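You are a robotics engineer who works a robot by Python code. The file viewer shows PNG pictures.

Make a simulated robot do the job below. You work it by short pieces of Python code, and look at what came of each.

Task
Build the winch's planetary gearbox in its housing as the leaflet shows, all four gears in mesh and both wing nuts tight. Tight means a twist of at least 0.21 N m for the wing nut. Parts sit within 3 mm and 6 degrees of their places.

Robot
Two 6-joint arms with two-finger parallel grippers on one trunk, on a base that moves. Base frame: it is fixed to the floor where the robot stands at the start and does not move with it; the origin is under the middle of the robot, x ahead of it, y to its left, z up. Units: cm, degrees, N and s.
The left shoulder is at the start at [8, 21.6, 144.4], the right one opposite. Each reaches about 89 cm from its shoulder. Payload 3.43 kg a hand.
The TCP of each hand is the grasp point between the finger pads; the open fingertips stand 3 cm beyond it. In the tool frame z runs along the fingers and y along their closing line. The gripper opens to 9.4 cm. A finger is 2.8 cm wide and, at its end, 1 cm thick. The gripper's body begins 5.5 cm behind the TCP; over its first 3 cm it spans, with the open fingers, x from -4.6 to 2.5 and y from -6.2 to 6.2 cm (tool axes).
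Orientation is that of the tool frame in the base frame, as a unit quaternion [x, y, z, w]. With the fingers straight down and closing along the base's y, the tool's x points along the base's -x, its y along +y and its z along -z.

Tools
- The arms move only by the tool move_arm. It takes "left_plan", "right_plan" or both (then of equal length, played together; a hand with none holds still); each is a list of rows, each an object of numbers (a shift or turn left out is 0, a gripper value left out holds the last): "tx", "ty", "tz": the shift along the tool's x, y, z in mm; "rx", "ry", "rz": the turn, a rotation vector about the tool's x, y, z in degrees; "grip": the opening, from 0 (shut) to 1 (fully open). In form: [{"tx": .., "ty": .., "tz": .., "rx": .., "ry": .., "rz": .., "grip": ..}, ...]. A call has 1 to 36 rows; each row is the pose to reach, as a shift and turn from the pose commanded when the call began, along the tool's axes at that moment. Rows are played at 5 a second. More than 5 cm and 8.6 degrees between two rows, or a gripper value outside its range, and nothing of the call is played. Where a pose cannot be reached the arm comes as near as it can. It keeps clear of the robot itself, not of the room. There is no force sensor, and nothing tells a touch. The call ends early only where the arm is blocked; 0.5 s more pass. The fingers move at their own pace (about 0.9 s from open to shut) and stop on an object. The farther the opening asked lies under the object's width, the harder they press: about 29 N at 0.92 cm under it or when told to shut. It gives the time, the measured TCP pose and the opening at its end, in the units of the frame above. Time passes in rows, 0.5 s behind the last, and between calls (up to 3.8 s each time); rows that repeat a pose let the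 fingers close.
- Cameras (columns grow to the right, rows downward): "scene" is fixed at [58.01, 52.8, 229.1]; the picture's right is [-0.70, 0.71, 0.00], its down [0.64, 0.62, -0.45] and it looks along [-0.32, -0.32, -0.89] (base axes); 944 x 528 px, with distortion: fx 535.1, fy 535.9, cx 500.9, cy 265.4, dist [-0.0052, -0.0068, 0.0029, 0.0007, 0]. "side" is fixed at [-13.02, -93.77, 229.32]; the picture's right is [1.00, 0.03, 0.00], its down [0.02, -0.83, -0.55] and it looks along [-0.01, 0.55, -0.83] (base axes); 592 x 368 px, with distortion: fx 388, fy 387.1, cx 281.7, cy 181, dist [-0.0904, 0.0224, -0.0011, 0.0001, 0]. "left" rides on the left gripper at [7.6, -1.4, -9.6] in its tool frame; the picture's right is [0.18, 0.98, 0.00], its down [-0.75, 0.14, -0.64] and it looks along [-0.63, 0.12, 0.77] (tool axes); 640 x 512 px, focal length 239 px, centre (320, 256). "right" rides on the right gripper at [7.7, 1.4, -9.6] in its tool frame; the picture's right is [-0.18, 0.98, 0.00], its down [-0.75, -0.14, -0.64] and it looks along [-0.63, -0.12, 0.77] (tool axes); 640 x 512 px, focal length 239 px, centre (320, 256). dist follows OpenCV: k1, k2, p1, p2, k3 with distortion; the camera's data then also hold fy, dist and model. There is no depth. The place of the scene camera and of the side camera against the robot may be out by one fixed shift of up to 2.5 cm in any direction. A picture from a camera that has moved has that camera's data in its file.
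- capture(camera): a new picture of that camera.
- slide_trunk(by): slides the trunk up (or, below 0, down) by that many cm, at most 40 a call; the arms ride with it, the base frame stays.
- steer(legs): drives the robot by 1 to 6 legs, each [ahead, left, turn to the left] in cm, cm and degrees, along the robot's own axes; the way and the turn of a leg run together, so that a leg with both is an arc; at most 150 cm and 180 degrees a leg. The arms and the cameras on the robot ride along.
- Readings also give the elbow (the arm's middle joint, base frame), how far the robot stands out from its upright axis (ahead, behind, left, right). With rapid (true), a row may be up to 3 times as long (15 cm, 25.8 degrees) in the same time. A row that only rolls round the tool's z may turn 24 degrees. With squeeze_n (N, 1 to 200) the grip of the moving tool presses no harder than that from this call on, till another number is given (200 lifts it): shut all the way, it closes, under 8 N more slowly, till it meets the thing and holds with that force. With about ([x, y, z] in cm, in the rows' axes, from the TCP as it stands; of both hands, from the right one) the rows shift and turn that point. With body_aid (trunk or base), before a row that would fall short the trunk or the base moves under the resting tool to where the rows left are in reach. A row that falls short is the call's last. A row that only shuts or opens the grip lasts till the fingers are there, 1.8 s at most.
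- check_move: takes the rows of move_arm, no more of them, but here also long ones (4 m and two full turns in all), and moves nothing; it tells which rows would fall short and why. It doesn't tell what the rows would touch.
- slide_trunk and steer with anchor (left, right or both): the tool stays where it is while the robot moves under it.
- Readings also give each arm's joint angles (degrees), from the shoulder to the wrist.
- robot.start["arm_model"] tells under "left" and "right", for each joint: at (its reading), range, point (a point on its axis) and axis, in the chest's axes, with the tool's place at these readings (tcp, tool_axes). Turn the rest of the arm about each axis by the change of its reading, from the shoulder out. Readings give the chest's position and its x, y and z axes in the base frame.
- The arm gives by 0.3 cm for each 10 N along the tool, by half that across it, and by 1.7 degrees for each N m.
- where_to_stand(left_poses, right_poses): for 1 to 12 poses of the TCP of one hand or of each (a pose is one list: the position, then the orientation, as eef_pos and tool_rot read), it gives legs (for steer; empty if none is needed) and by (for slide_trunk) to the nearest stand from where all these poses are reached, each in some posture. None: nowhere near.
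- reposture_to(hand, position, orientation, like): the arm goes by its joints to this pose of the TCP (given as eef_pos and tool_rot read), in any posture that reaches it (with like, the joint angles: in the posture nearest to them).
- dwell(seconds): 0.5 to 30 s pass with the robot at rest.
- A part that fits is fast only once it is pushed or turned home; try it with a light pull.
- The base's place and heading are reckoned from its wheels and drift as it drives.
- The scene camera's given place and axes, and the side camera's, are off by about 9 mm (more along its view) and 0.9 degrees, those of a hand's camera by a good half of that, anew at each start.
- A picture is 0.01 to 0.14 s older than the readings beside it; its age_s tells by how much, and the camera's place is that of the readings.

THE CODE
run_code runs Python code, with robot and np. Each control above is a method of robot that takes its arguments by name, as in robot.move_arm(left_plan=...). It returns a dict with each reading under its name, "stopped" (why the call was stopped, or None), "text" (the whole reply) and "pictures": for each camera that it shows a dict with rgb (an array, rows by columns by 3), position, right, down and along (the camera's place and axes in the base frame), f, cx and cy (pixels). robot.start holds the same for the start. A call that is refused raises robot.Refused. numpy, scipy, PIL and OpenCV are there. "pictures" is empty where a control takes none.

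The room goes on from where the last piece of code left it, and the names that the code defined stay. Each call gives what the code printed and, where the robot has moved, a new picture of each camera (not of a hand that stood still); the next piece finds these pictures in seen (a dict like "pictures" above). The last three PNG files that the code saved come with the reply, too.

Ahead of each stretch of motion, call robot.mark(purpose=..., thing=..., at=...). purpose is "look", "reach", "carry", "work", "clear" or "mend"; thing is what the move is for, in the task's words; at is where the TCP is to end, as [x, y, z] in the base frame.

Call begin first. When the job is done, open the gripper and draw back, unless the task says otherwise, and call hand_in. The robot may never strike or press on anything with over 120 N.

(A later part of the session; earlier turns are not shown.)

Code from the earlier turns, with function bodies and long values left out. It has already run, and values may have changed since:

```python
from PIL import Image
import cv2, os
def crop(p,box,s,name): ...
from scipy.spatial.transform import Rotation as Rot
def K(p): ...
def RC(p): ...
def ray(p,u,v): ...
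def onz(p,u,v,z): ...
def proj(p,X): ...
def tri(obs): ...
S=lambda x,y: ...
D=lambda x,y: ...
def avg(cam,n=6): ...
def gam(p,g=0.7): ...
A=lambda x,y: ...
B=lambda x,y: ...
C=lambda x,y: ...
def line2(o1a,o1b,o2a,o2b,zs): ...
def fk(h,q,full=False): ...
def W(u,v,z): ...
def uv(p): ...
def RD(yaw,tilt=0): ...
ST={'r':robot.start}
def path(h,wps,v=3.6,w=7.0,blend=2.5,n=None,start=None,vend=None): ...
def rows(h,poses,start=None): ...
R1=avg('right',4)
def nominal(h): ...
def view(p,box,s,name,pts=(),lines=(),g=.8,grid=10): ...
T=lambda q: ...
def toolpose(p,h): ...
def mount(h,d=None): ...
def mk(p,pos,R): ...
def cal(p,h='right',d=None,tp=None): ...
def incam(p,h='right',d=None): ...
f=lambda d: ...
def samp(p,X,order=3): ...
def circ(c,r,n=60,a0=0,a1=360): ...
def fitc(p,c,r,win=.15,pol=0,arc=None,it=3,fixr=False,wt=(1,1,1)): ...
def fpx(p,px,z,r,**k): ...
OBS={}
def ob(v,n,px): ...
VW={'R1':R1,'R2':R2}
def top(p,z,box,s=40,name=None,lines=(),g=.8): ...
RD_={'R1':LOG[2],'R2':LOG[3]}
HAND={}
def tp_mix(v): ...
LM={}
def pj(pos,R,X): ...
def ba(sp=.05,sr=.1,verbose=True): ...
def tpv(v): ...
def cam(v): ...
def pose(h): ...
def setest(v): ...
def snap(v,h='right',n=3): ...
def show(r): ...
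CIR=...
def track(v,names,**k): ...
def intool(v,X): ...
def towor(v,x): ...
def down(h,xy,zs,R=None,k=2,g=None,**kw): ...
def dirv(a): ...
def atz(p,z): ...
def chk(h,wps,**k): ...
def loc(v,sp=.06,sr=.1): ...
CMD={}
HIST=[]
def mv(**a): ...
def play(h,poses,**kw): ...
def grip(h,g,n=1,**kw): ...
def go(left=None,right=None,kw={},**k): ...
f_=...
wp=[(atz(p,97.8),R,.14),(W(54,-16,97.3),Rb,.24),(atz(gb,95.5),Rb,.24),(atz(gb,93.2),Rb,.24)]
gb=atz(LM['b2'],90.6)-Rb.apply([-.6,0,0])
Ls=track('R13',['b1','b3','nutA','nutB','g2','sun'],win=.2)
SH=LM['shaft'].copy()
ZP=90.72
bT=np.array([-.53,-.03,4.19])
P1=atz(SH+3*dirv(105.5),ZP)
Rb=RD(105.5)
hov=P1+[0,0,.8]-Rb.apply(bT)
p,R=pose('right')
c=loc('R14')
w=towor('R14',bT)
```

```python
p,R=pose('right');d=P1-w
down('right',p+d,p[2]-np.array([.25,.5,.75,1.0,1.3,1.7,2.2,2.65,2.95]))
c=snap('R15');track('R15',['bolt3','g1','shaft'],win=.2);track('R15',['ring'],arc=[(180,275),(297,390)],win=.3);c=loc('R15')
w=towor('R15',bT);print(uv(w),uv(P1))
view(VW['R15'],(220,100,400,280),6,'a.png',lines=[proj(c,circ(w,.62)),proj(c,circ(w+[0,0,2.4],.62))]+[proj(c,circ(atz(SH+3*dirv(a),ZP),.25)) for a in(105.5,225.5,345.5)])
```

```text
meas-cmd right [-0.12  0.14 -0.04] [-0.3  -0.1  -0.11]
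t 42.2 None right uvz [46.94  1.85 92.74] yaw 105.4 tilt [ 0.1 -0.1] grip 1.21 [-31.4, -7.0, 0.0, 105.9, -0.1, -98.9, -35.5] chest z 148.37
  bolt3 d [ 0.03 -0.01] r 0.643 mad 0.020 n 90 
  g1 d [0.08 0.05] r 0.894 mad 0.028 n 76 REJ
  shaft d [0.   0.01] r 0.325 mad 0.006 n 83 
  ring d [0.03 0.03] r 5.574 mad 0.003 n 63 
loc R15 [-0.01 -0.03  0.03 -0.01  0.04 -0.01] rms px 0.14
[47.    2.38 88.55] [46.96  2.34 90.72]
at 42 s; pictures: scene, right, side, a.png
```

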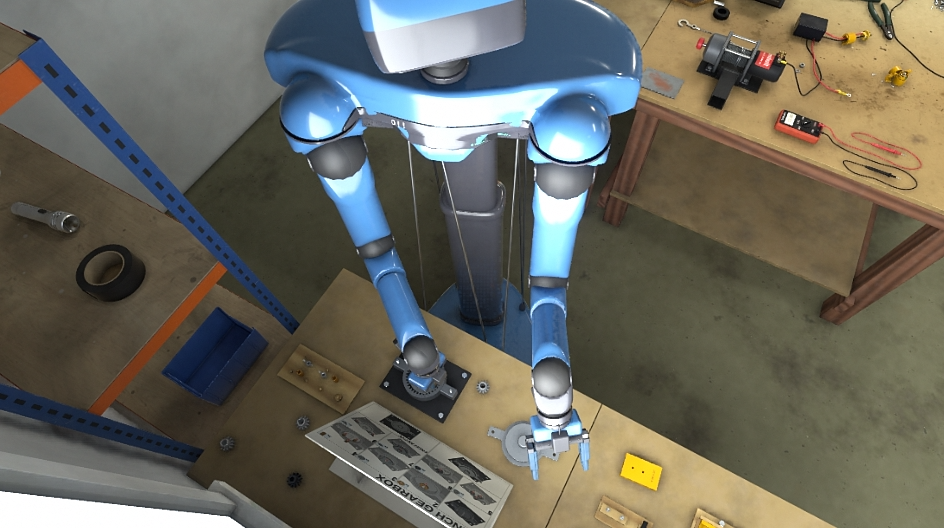

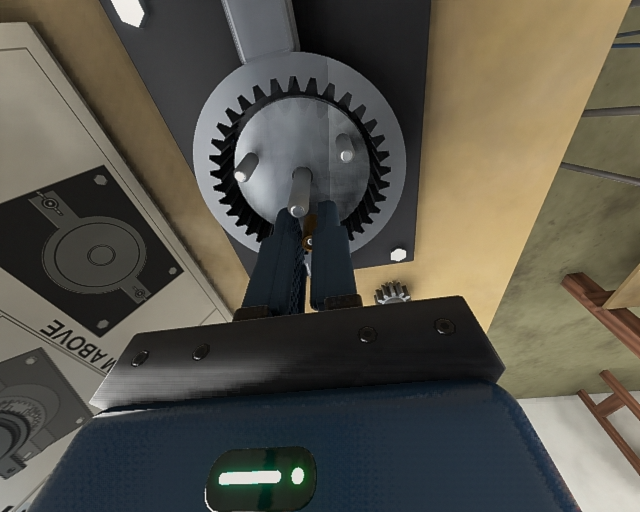

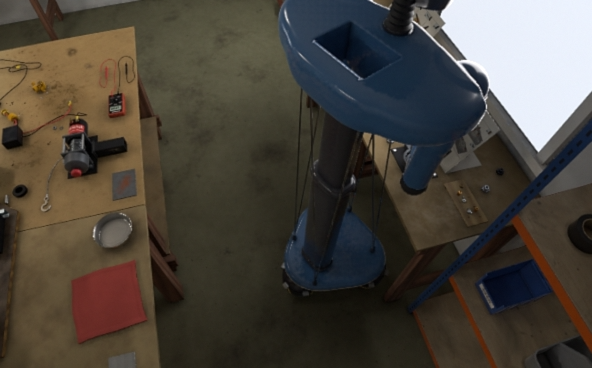

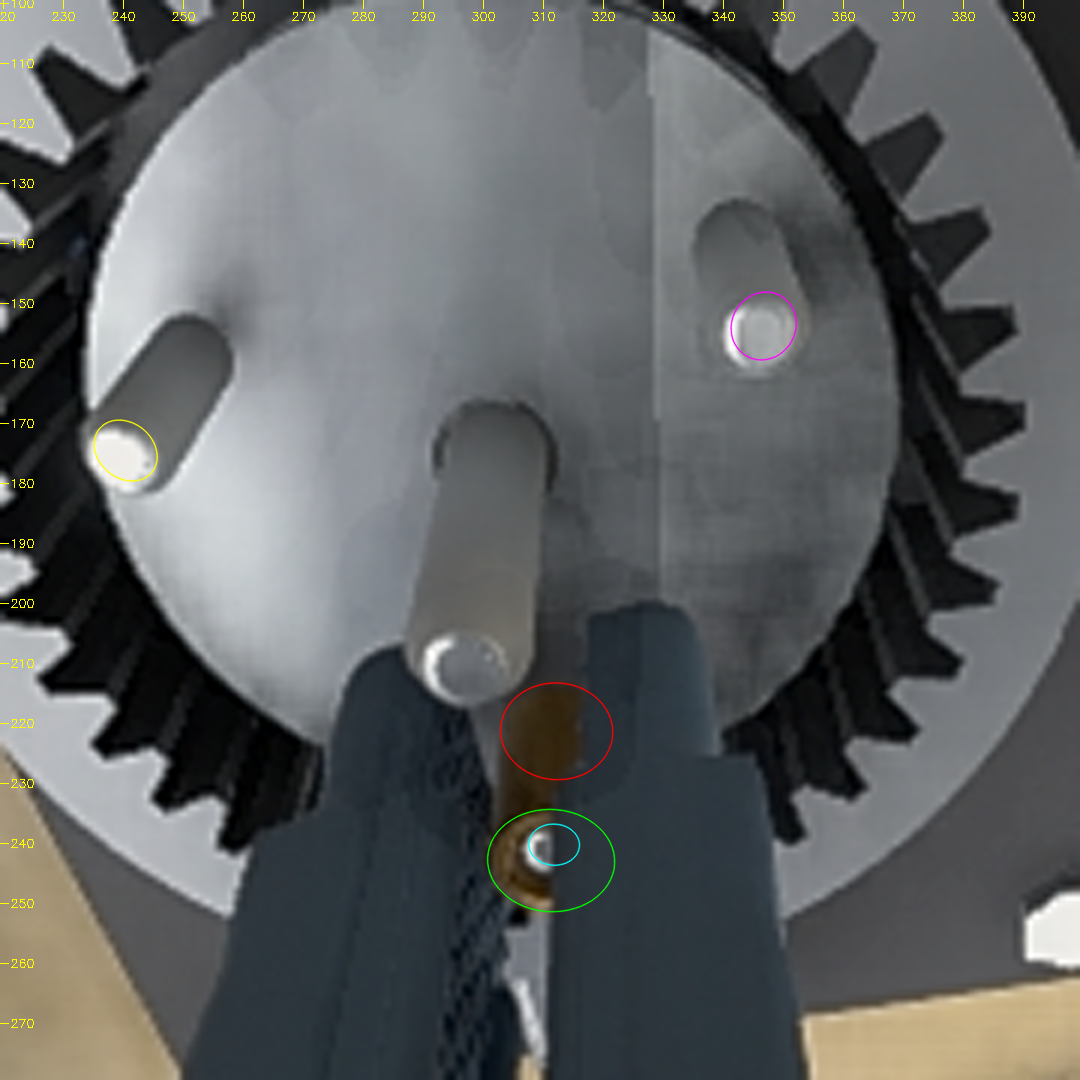

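```python
import warnings;warnings.filterwarnings('ignore')
def leave(h,g,wps,**k):
    """open, then draw away along wps in the same call"""
    p,R=pose(h);P=[(p,R,g)]+[(a,b,g if c is None else c) for a,b,c in path(h,[(w[0],w[1],None) for w in wps],**k)]
    g1=wps[-1][2] if len(wps[-1])>2 else g;n=len(P)
    P=[(a,b,g if i<4 else g+(g1-g)*min(1,(i-3)/max(1,n-6))) for i,(a,b,c) in enumerate(P)]
    rw=rows(h,P);rw[0]={'grip':g}
    t=robot.check_move(**{h+'_plan':rw})['text']
    if 'every row' not in t: raise Exception(t)
    return mv(**{h+'_plan':rw})
p,R=pose('right');Rb=RD(166);gb=atz(LM['b1'],90.6)-Rb.apply([.7,0,0])
robot.mark(purpose='reach',thing='bushing',at=list(gb))
leave('right',.22,[(atz(p,98),R),(W(52,-13,97.5),RD(142)),(atz(gb,96),Rb),(atz(gb,93.2),Rb,.24)])
c=snap('R16');Ls=track('R16',['b1','b3','nutA','nutB','car'][:4]+['bolt1','bolt2'],win=.2);c=loc('R16')
view(VW['R16'],(100,0,640,330),3,'b.png',lines=Ls)
```

```text
meas-cmd right [-0.28  0.12  0.02] [-0.16 -0.16  0.05]
t 46.1 None right uvz [ 57.75 -21.15  93.17] yaw 166.2 tilt [0.1 0.1] grip 2.3 [18.5, -10.0, 0.0, 109.6, 0.2, -99.4, -146.3] chest z 148.37
  b1 d [-0.05  0.04] r 0.436 mad 0.013 n 90 
  b3 d [-0.04  0.01] r 0.427 mad 0.005 n 90 
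  nutA d [-0.05  0.02] r 0.332 mad 0.008 n 90 
  nutB d [-0.04  0.02] r 0.340 mad 0.008 n 90 
  bolt1 d [-0.07 -0.03] r 0.620 mad 0.021 n 61 
  bolt2 d [-0.03 -0.05] r 0.682 mad 0.015 n 40 REJ
loc R16 [ 0.05 -0.01 -0.03  0.02  0.04 -0.05] rms px 0.14
at 46 s; pictures: scene, right, side, b.png
```

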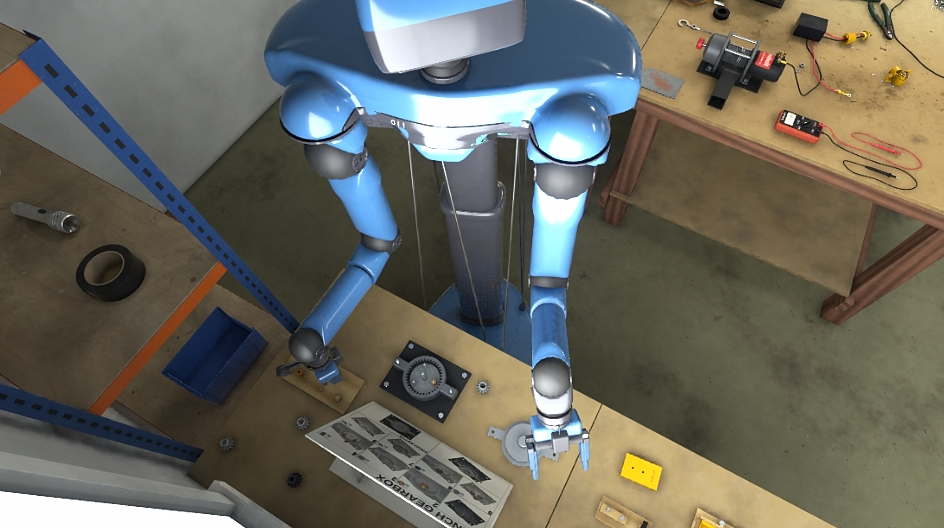

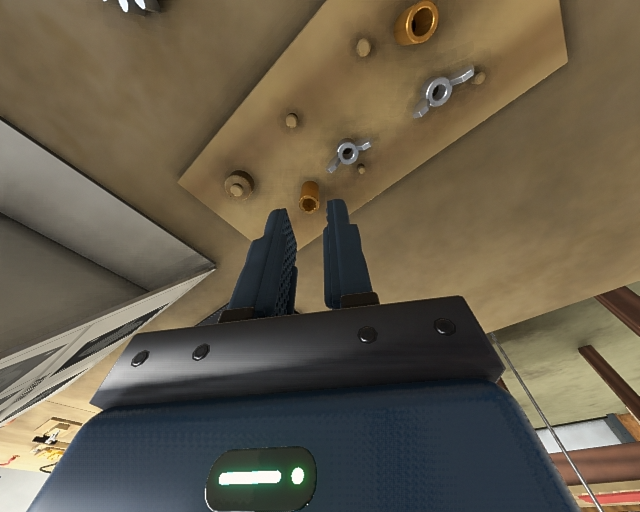

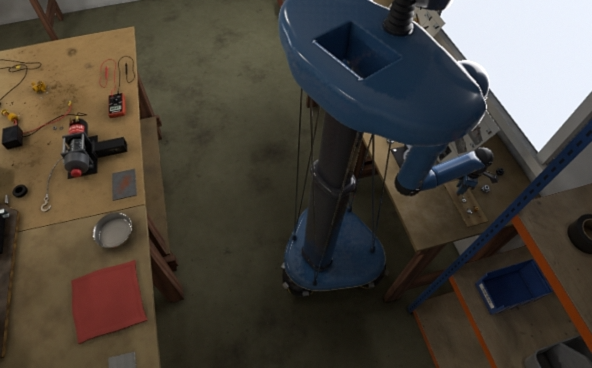

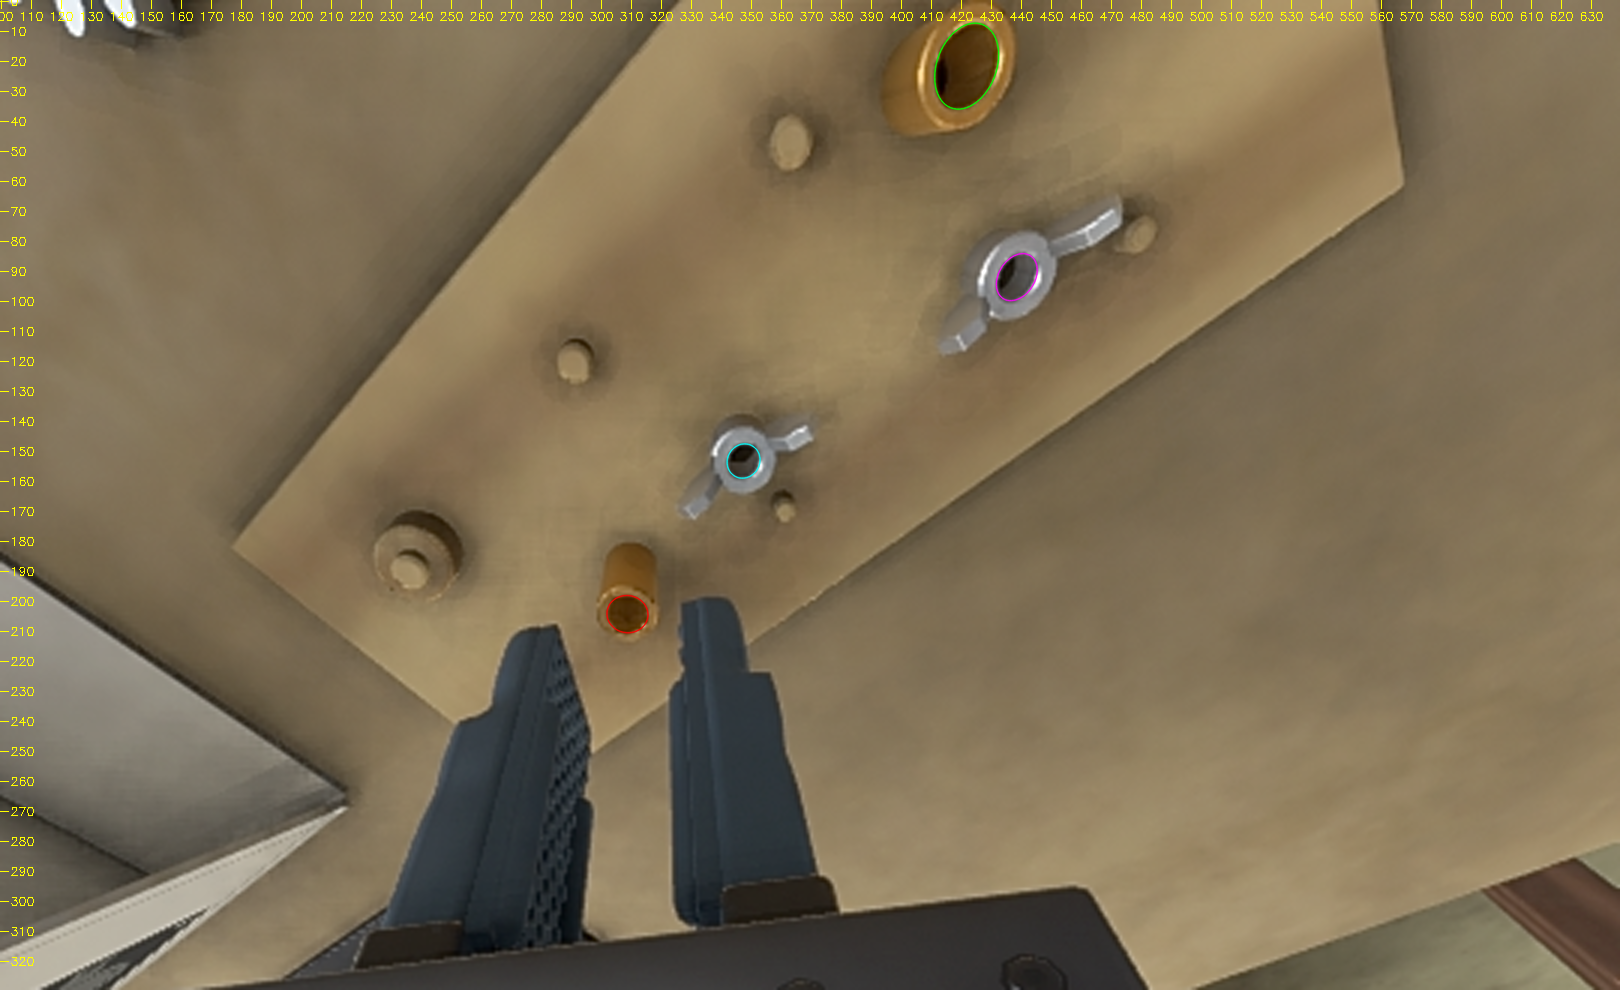

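```python
OBS['bolt1'].pop('R16')
def gmask(h,w):
    m=np.zeros((512,640),np.uint8);c=mk(R1,*mount(h))
    for s in(1,-1):
        for (y0,y1,z0,z1) in((w/2-.05,w/2+1,-5,3.05),(w/2-.15,w/2+1.4,-5,.4),(w/2-.1,w/2+1.7,-5.5,-3.8)):
            q=proj(c,[[x,s*y,z] for x in(-1.45,1.45) for y in(y0,y1) for z in(z0,z1)])
            cv2.fillConvexPoly(m,cv2.convexHull(q.round().astype(np.int32)),1)
    body=[(133,332),(464,293),(508,372),(585,512),(25,512),(88,402)] if h=='right' else [(133,298),(497,341),(552,425),(595,512),(0,512),(64,388)]
    cv2.fillPoly(m,[np.array(body,np.int32)],1);return cv2.dilate(m,np.ones((3,3),np.uint8))
_samp=samp
def samp(p,X,order=3):
    o,ok=_samp(p,X,order)
    if 'mask' in p:
        q=proj(p,X.reshape(-1,3)).round().astype(int);ok=ok&(p['mask'][q[:,1].clip(0,511),q[:,0].clip(0,639)]==0).reshape(ok.shape)
    return o,ok
def snap(v,h='right',n=3):
    VW[v]=avg(h,n);VW[v]['mask']=gmask(h,ST['r'][h+'_grip_width']);HAND[v]=h;RD_[v]=ST['r'];setest(v);return cam(v)
def housing(v,extra=()):
    Ls=track(v,['bolt1','bolt2','bolt3','studR']+list(extra),win=.2)+track(v,['ring'],arc=[(0,95),(117,275),(297,360)],win=.3);loc(v);return Ls
ba(verbose=False);setest('R16')
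gb=atz(LM['b1'],90.6)-Rb.apply([.7,-.03,0])
go(right=[(gb,Rb,.2)],v=1.5)
grip('right',0,squeeze_n=18)
c=snap('R17');track('R17',['b3','nutA','nutB'],win=.2);c=loc('R17')
bT=intool('R17',LM['b1']);print('in tool',bT);bT=np.array([bT[0],-.03,bT[2]+2.4]);w=towor('R17',bT)
a=view(VW['R17'],(260,170,370,280),7,None,lines=[proj(c,circ(w,.62)),proj(c,circ(w+[0,0,2.4],.62))])
assert 1.1<ST['r']['right_grip_width']<1.3
SH=LM['shaft'].copy();P3=atz(SH+3*dirv(346),ZP);hov=P3+[0,0,.8]-Rb.apply(bT)
robot.mark(purpose='carry',thing='bushing',at=list(atz(hov,92.8)))
p,R=pose('right')
go(right=[(p+[0,0,4],R),(W(52,-13,97.3),Rb),(atz(hov,97.8),Rb),(hov,Rb)],blend=2)
c=snap('R18');Ls=housing('R18');c=cam('R18');w=towor('R18',bT);print(uv(w),uv(P3))
b=view(VW['R18'],(230,160,400,310),7,'a.png',lines=[proj(c,circ(w,.62))]+[proj(c,circ(atz(SH+3*dirv(a_),ZP),.25)) for a_ in(106,226,346)])
Image.fromarray(a).save('b.png')
```

```text
mount {'right': array([ 0.01,  0.53,  0.13, -0.21,  0.24, -0.07]), 'left': array([-0.,  0., -0., -0., -0.,  0.])}
   meas-cmd right [-0.22  0.23 -0.03] [ 0.22 -0.35 -0.3 ]
t 47.3 None right uvz [ 57.8  -21.03  90.55] yaw 165.6 tilt [0.2 0.3] grip 1.89 [18.3, -9.9, 0.0, 104.9, 0.1, -94.8, -145.5] chest z 148.37
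   meas-cmd right [-0.18  0.22 -0.05] [ 0.23 -0.24 -0.3 ]
t 48.4 None right uvz [ 57.84 -21.04  90.53] yaw 165.6 tilt [0.  0.3] grip 1.22 [18.3, -9.8, 0.0, 104.8, 0.1, -94.8, -145.5] chest z 148.37
  b3 d [0.06 0.07] r 0.504 mad 0.007 n 45 REJ
  nutA d [-0.02  0.03] r 0.328 mad 0.005 n 90 
  nutB d [-0.01  0.04] r 0.339 mad 0.010 n 90 
loc R17 [ 0.03 -0.03  0.01 -0.01 -0.01 -0.  ] rms px 0.02
in tool [0.68 0.09 1.77]
   meas-cmd right [-0.08  0.15  0.15] [-0.16  0.05 -0.  ]
t 50.9 None right uvz [48.89 -1.89 95.82] yaw 166.2 tilt [-0.3 -0.3] grip 1.22 [-24.3, -9.1, 0.0, 113.4, 0.0, -104.6, -103.5] chest z 148.37
  bolt1 d [0.   0.03] r 0.634 mad 0.023 n 90 
  bolt2 d [0.01 0.03] r 0.619 mad 0.020 n 90 
  bolt3 d [0. 0.] r 0.640 mad nan n 0 REJ
  studR d [0.08 0.03] r 0.311 mad 0.010 n 78 REJ
  ring d [0.01 0.04] r 5.605 mad 0.007 n 73 
loc R18 [-0.01 -0.03 -0.01 -0.   -0.    0.01] rms px 0.02
[49.38 -2.21 91.64] [49.53 -2.16 90.72]
at 51 s; pictures: scene, right, side, a.png, b.png
```

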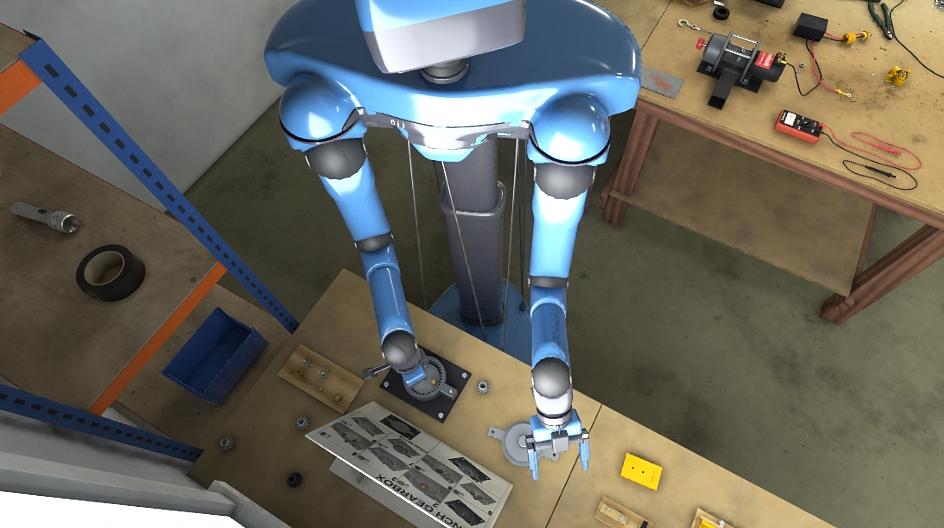

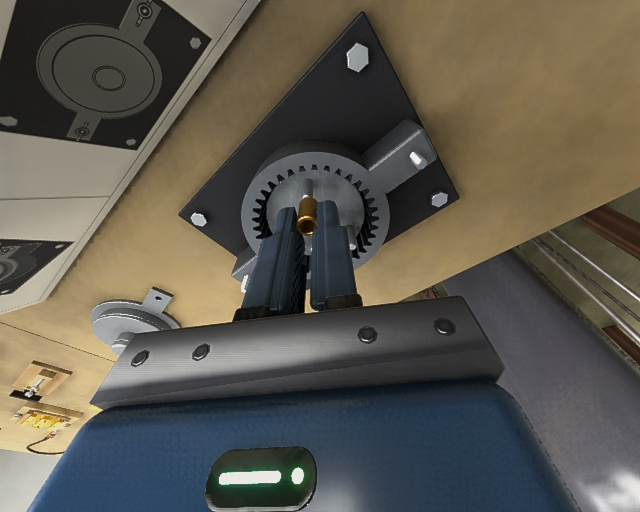

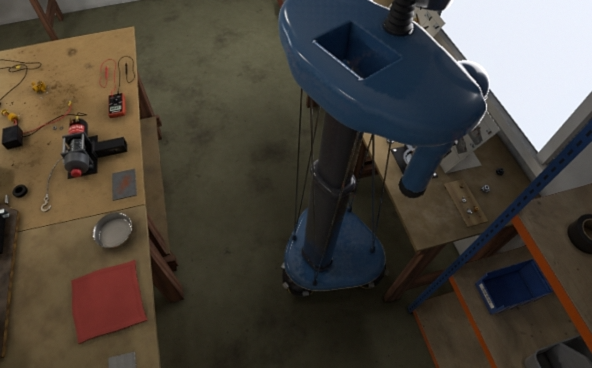

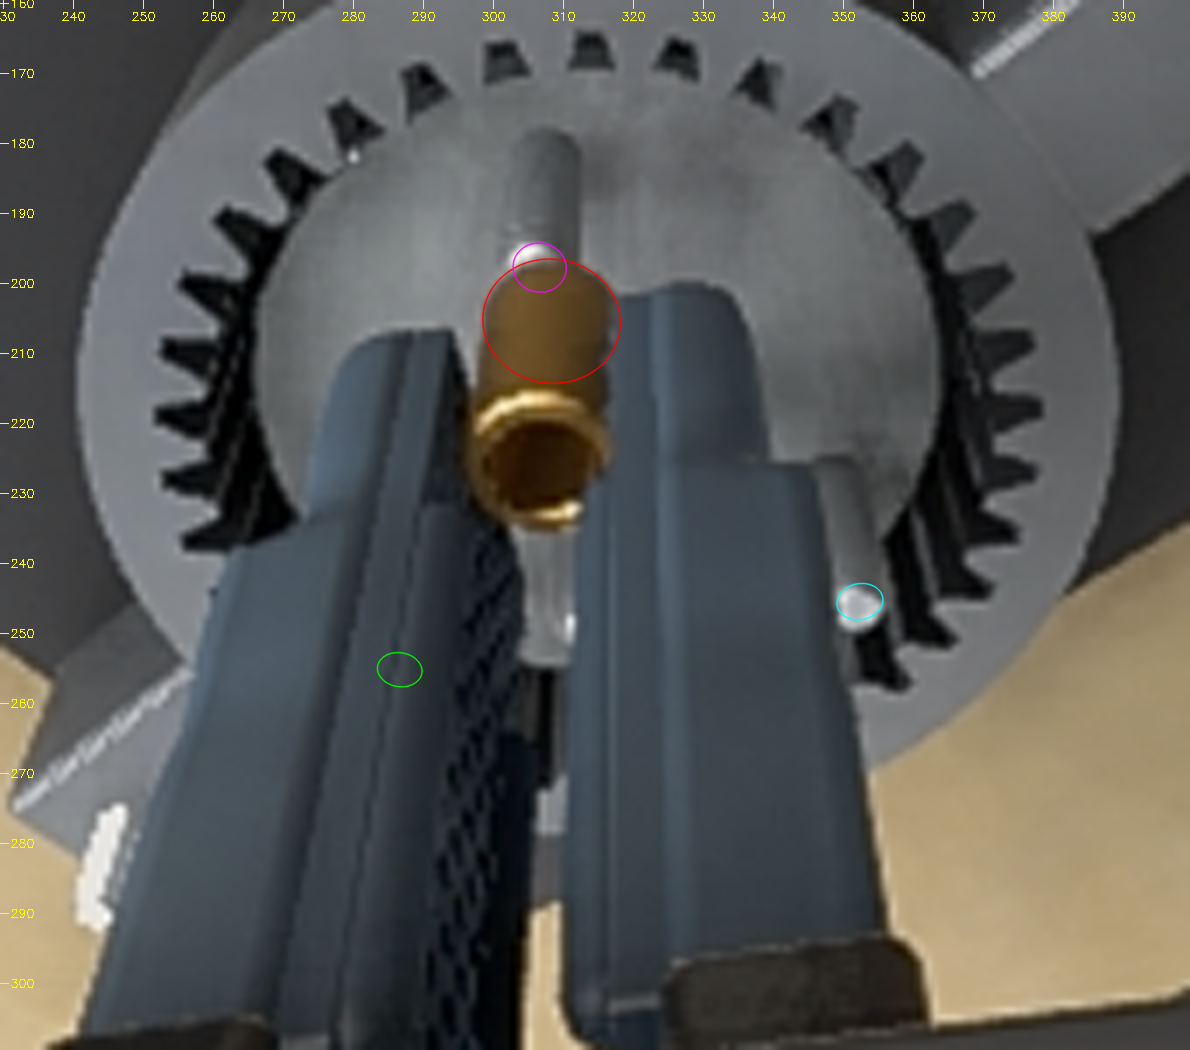

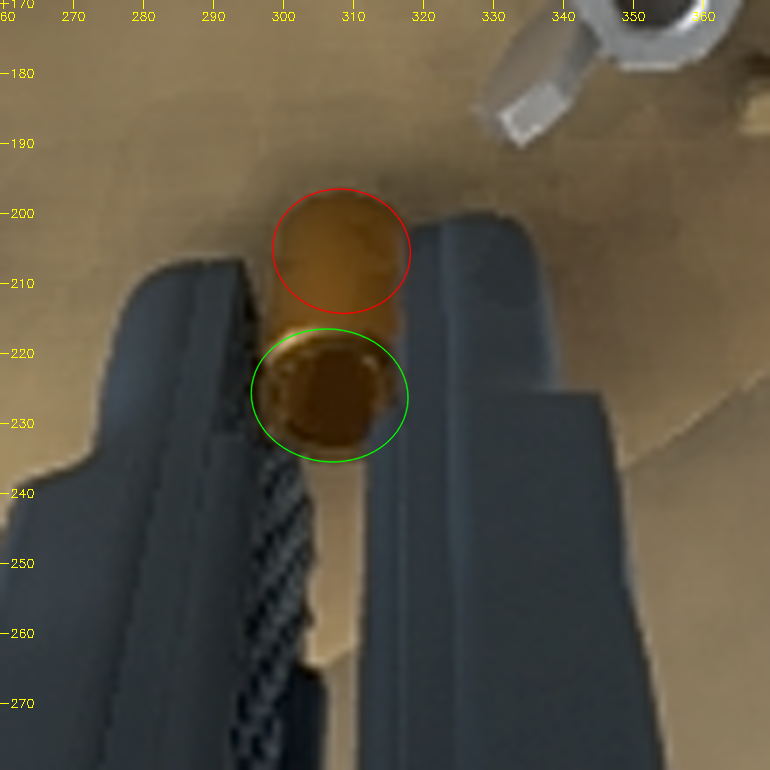

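```python
p,R=pose('right');d=P3-w
down('right',p+d,p[2]-np.array([.2,.45,.7,1.0,1.3,1.7,2.25,2.8,3.15]))
c=snap('R19');housing('R19');c=cam('R19')
w=towor('R19',bT);print(uv(w),uv(P3))
view(VW['R19'],(230,160,400,310),6,'a.png',lines=[proj(c,circ(w,.62)),proj(c,circ(w+[0,0,2.4],.62))]+[proj(c,circ(atz(SH+3*dirv(a),ZP),.25)) for a in(106,226,346)])
```

```text
meas-cmd right [-0.18  0.23 -0.12] [-0.06 -0.08 -0.  ]
t 53.0 None right uvz [48.95 -1.75 92.4 ] yaw 166.2 tilt [-0.1 -0.2] grip 1.22 [-24.0, -9.2, 0.0, 107.6, 0.0, -98.6, -103.8] chest z 148.37
  bolt1 d [ 0.02 -0.02] r 0.642 mad 0.024 n 90 
  bolt2 d [ 0.01 -0.02] r 0.623 mad 0.017 n 90 
  bolt3 d [0. 0.] r 0.640 mad nan n 0 REJ
  studR d [ 0.08 -0.01] r 0.304 mad 0.009 n 77 REJ
  ring d [ 0.03 -0.02] r 5.590 mad 0.011 n 77 
loc R19 [-0.02  0.01  0.01  0.02  0.    0.02] rms px 0.08
[49.62 -2.14 88.32] [49.53 -2.16 90.72]
at 53 s; pictures: scene, right, side, a.png
```

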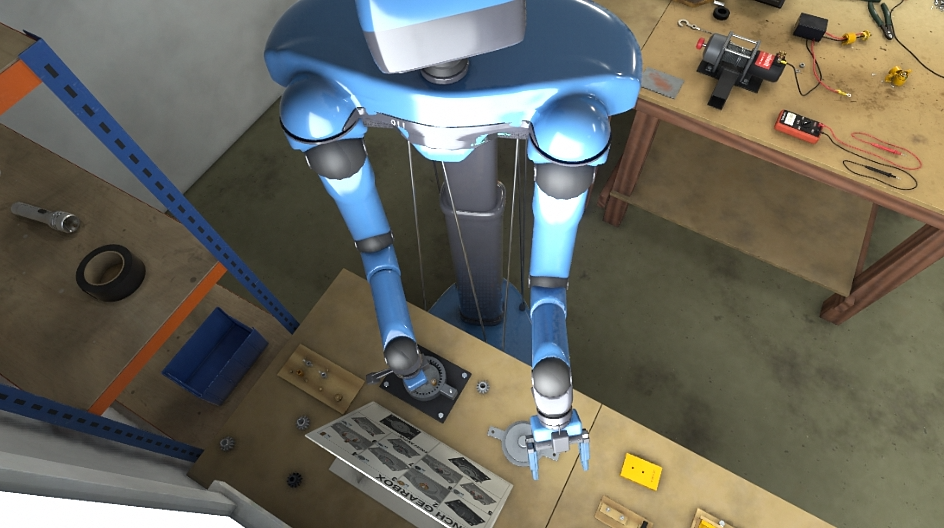

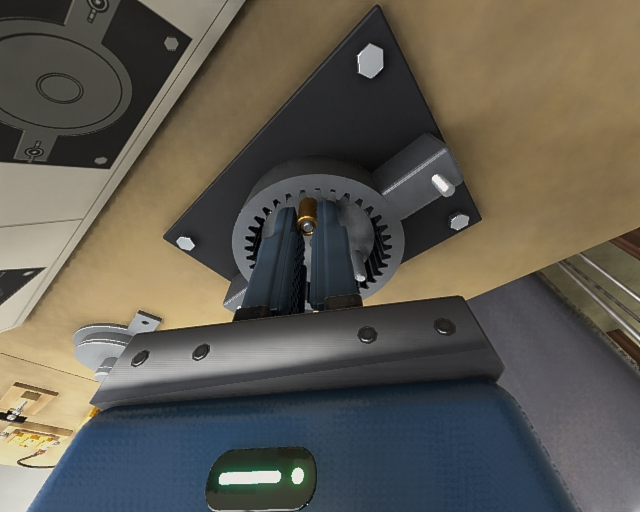

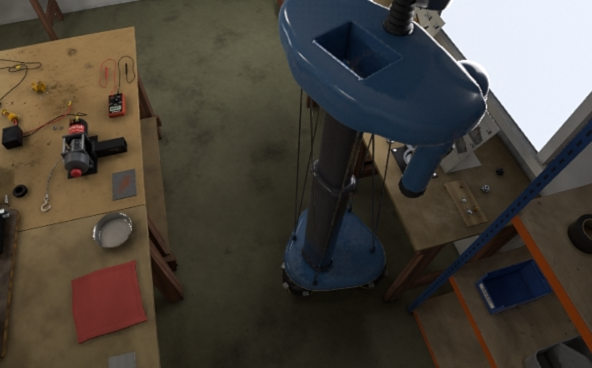

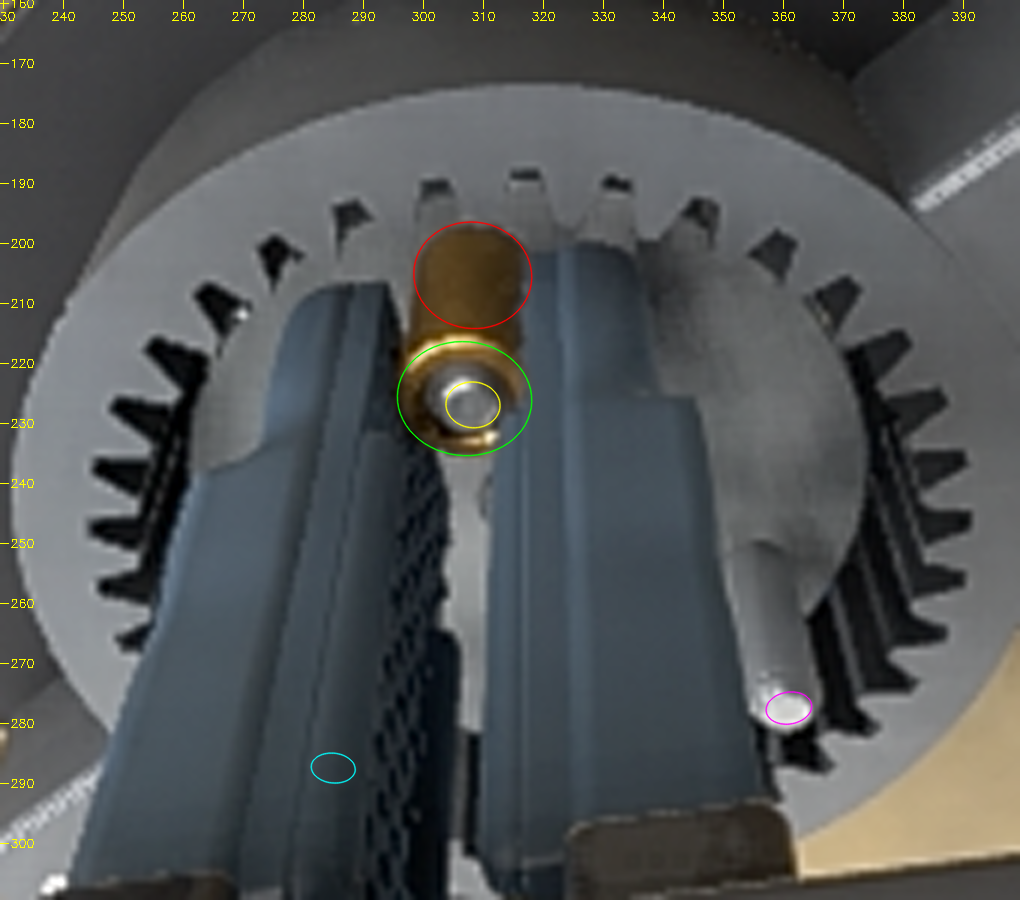

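```python
CIR['bolt4']=(.64,1);LM['bolt4']=onz(cam('R19'),185.5,243,LM['bolt1'][2]);track('R19',['bolt4'],win=.2);track('R18',['bolt4'],win=.2)
def housing(v,extra=()):
    Ls=track(v,['bolt1','bolt2','bolt3','bolt4']+list(extra),win=.2)+track(v,['ring'],arc=[(0,95),(117,275),(297,360)],win=.3);loc(v);return Ls
p,R=pose('right');Rb=RD(46);gb=atz(LM['b3'],90.6)-Rb.apply([.7,-.03,0])
robot.mark(purpose='reach',thing='bushing',at=list(gb))
leave('right',.2,[(atz(p,97.8),R),(W(54,-16,97.5),RD(112)),(atz(gb,96),RD(52)),(atz(gb,93.2),Rb,.24)],w=7.5)
CIR['g3']=(.97,1)
c=snap('R20');Ls=track('R20',['b3','nutA','nutB','g2','sun','bolt2'],win=.2);c=loc('R20')
view(VW['R20'],(100,0,640,330),3,'b.png',lines=Ls)
```

```text
bolt4 d [0.02 0.04] r 0.639 mad 0.020 n 90 
  bolt4 d [0.01 0.03] r 0.640 mad 0.014 n 90 
   meas-cmd right [-0.26  0.18  0.06] [-0.01 -0.14 -0.13]
t 58.2 None right uvz [ 62.09 -30.24  93.23] yaw 45.9 tilt [0. 0.] grip 2.19 [34.1, -2.1, 0.0, 101.7, 0.0, -99.6, -41.5] chest z 148.37
  b3 d [ 0.02 -0.12] r 0.451 mad 0.008 n 90 
  nutA d [-0.02 -0.08] r 0.355 mad 0.009 n 90 
  nutB d [-0.01 -0.1 ] r 0.338 mad 0.005 n 90 
  g2 d [0. 0.] r 0.950 mad nan n 0 REJ
  sun d [0. 0.] r 0.520 mad nan n 0 REJ
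  bolt2 d [0. 0.] r 0.640 mad nan n 0 REJ
loc R20 [-0.01  0.11 -0.06  0.01 -0.01 -0.02] rms px 0.18
at 58 s; pictures: scene, right, side, b.png
```

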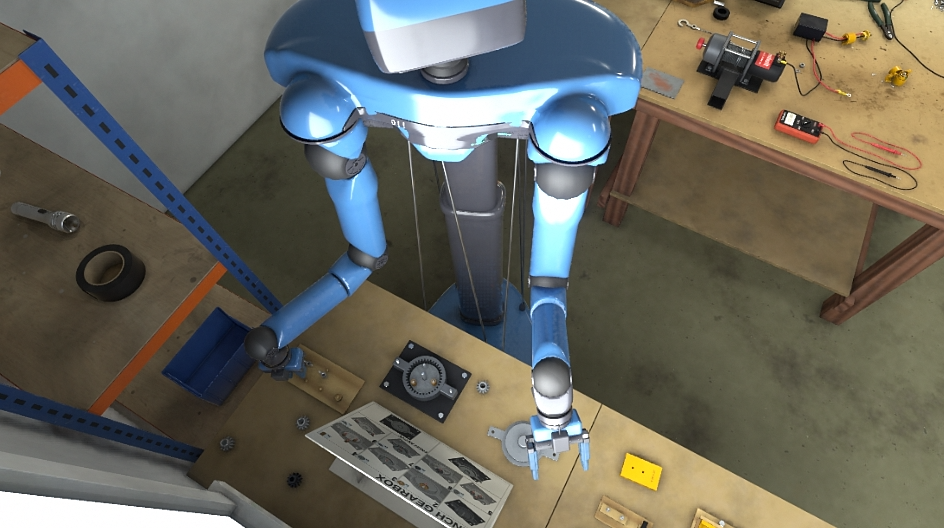

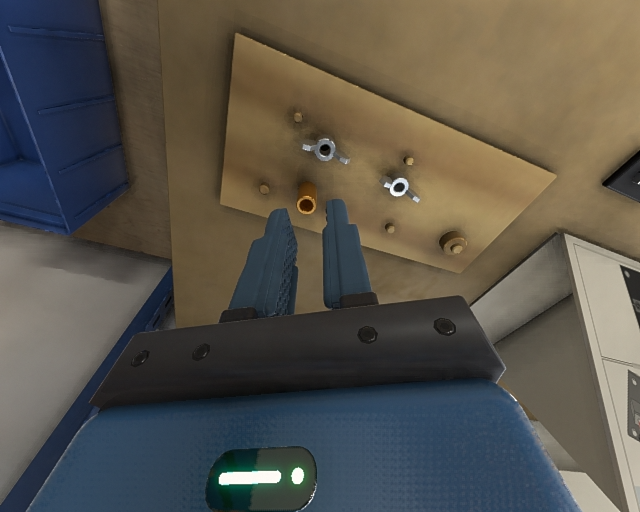

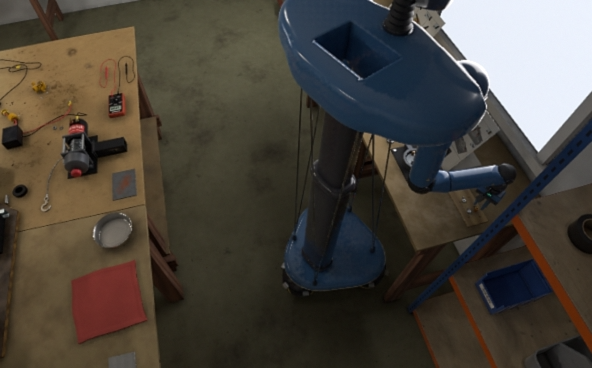

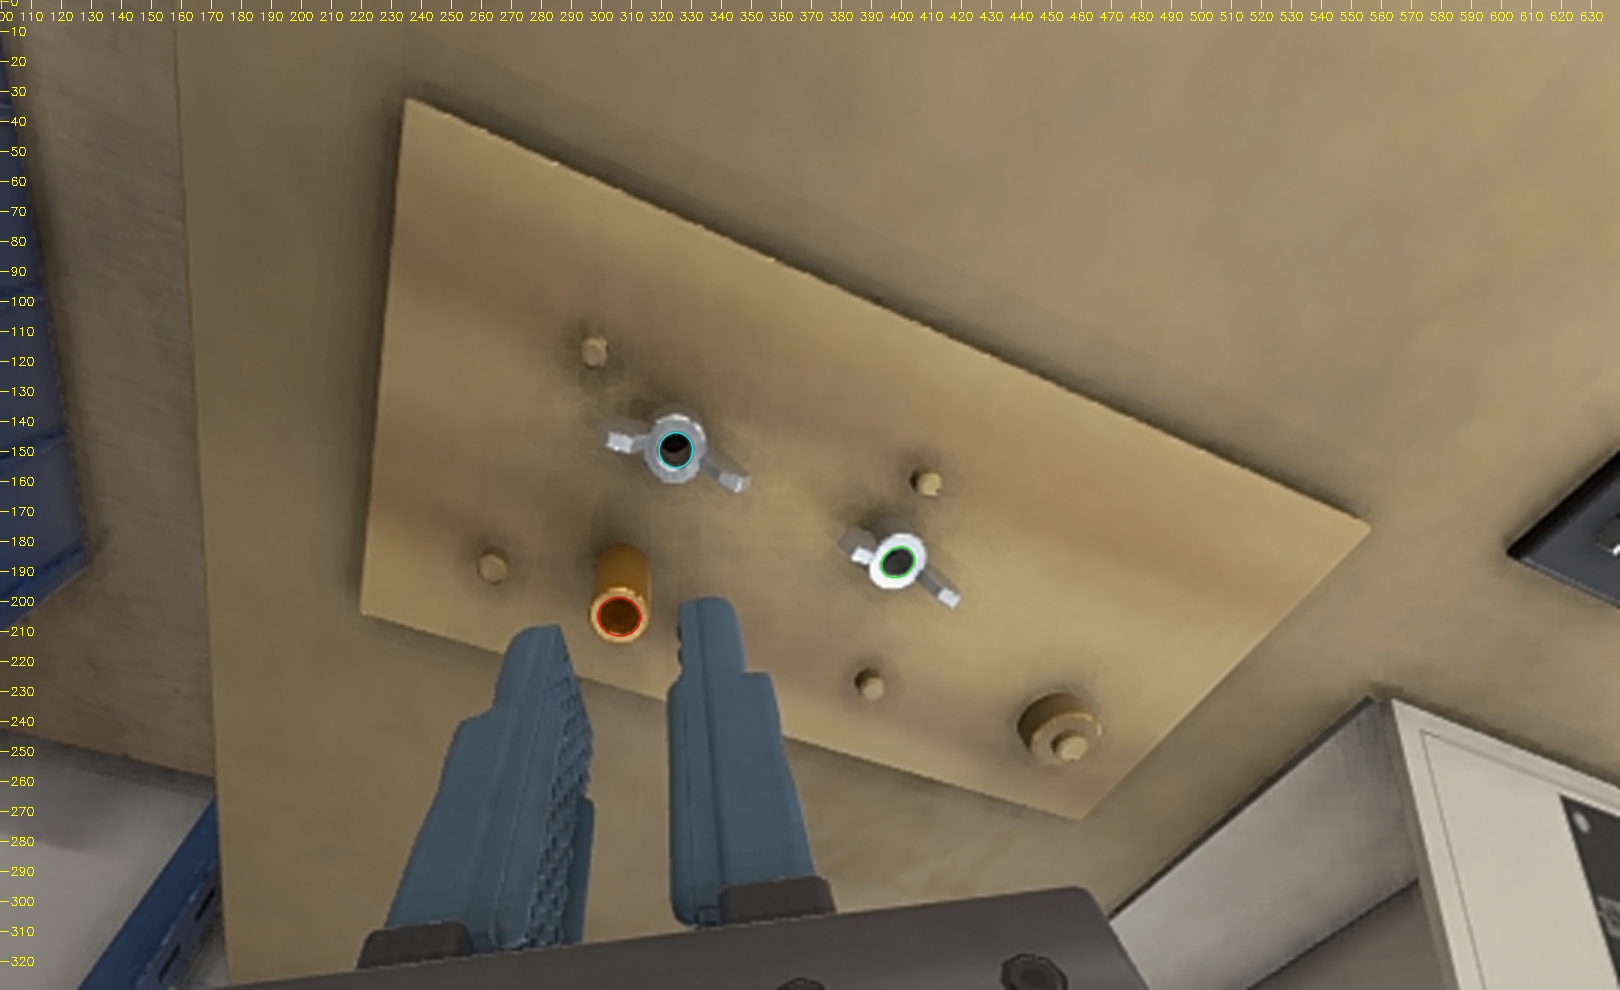

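```python
ba(verbose=False);setest('R20')
gb=atz(LM['b3'],90.6)-Rb.apply([.7,-.03,0])
go(right=[(gb,Rb,.2)],v=1.5)
grip('right',0,squeeze_n=18)
c=snap('R21');track('R21',['nutA','nutB'],win=.2);c=loc('R21')
bT=intool('R21',LM['b3']);print('in tool',bT);bT=np.array([bT[0],-.03,bT[2]+2.4]);w=towor('R21',bT)
a=view(VW['R21'],(260,170,370,280),7,None,lines=[proj(c,circ(w,.62)),proj(c,circ(w+[0,0,2.4],.62))])
assert 1.1<ST['r']['right_grip_width']<1.3
SH=LM['shaft'].copy();P2=atz(SH+3*dirv(226),ZP);hov=P2+[0,0,.8]-Rb.apply(bT)
robot.mark(purpose='carry',thing='bushing',at=list(atz(hov,92.6)))
p,R=pose('right')
go(right=[(p+[0,0,5],R),(atz(hov,97.9),Rb),(hov,Rb)],blend=2)
c=snap('R22');Ls=housing('R22');c=cam('R22');w=towor('R22',bT);print(uv(w),uv(P2))
b=view(VW['R22'],(230,160,400,310),7,'a.png',lines=[proj(c,circ(w,.62))]+[proj(c,circ(atz(SH+3*dirv(a_),ZP),.25)) for a_ in(106,226,346)])
Image.fromarray(a).save('b.png')
```

```text
mount {'right': array([ 0.01,  0.55,  0.12, -0.2 ,  0.25, -0.04]), 'left': array([-0., -0.,  0., -0., -0., -0.])}
   meas-cmd right [-0.1   0.11 -0.07] [ 0.04 -0.17 -0.25]
t 59.5 None right uvz [ 62.36 -30.4   90.49] yaw 45.9 tilt [0. 0.] grip 1.9 [34.2, -1.7, 0.0, 96.7, 0.0, -95.0, -41.7] chest z 148.37
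   meas-cmd right [-0.08  0.11 -0.1 ] [ 0.04 -0.17 -0.25]
t 60.4 None right uvz [ 62.38 -30.39  90.46] yaw 45.9 tilt [0. 0.] grip 1.22 [34.2, -1.7, 0.0, 96.6, 0.0, -94.9, -41.7] chest z 148.37
  nutA d [ 0.01 -0.06] r 0.360 mad 0.006 n 90 
  nutB d [ 0.01 -0.03] r 0.338 mad 0.009 n 90 
loc R21 [-0.03  0.02  0.04  0.01  0.01  0.01] rms px 0.07
in tool [0.82 0.08 1.68]
   meas-cmd right [-0.02  0.12 -0.04] [ 0.02 -0.16 -0.33]
t 63.6 None right uvz [44.99 -1.86 95.65] yaw 45.9 tilt [0. 0.] grip 1.21 [-30.1, -13.2, 0.0, 116.7, 0.0, -103.6, 22.6] chest z 148.37
  bolt1 d [-0.03  0.07] r 0.624 mad 0.019 n 90 
  bolt2 d [-0.    0.07] r 0.632 mad 0.019 n 90 
  bolt3 d [-0.05  0.1 ] r 0.628 mad 0.016 n 90 
  bolt4 d [-0.04  0.07] r 0.657 mad 0.024 n 90 
  ring d [-0.01  0.08] r 5.615 mad 0.006 n 71 
loc R22 [ 0.05 -0.06 -0.03  0.   -0.02 -0.03] rms px 0.10
[44.26 -2.33 91.55] [44.33 -2.16 90.72]
at 64 s; pictures: scene, right, side, a.png, b.png
```

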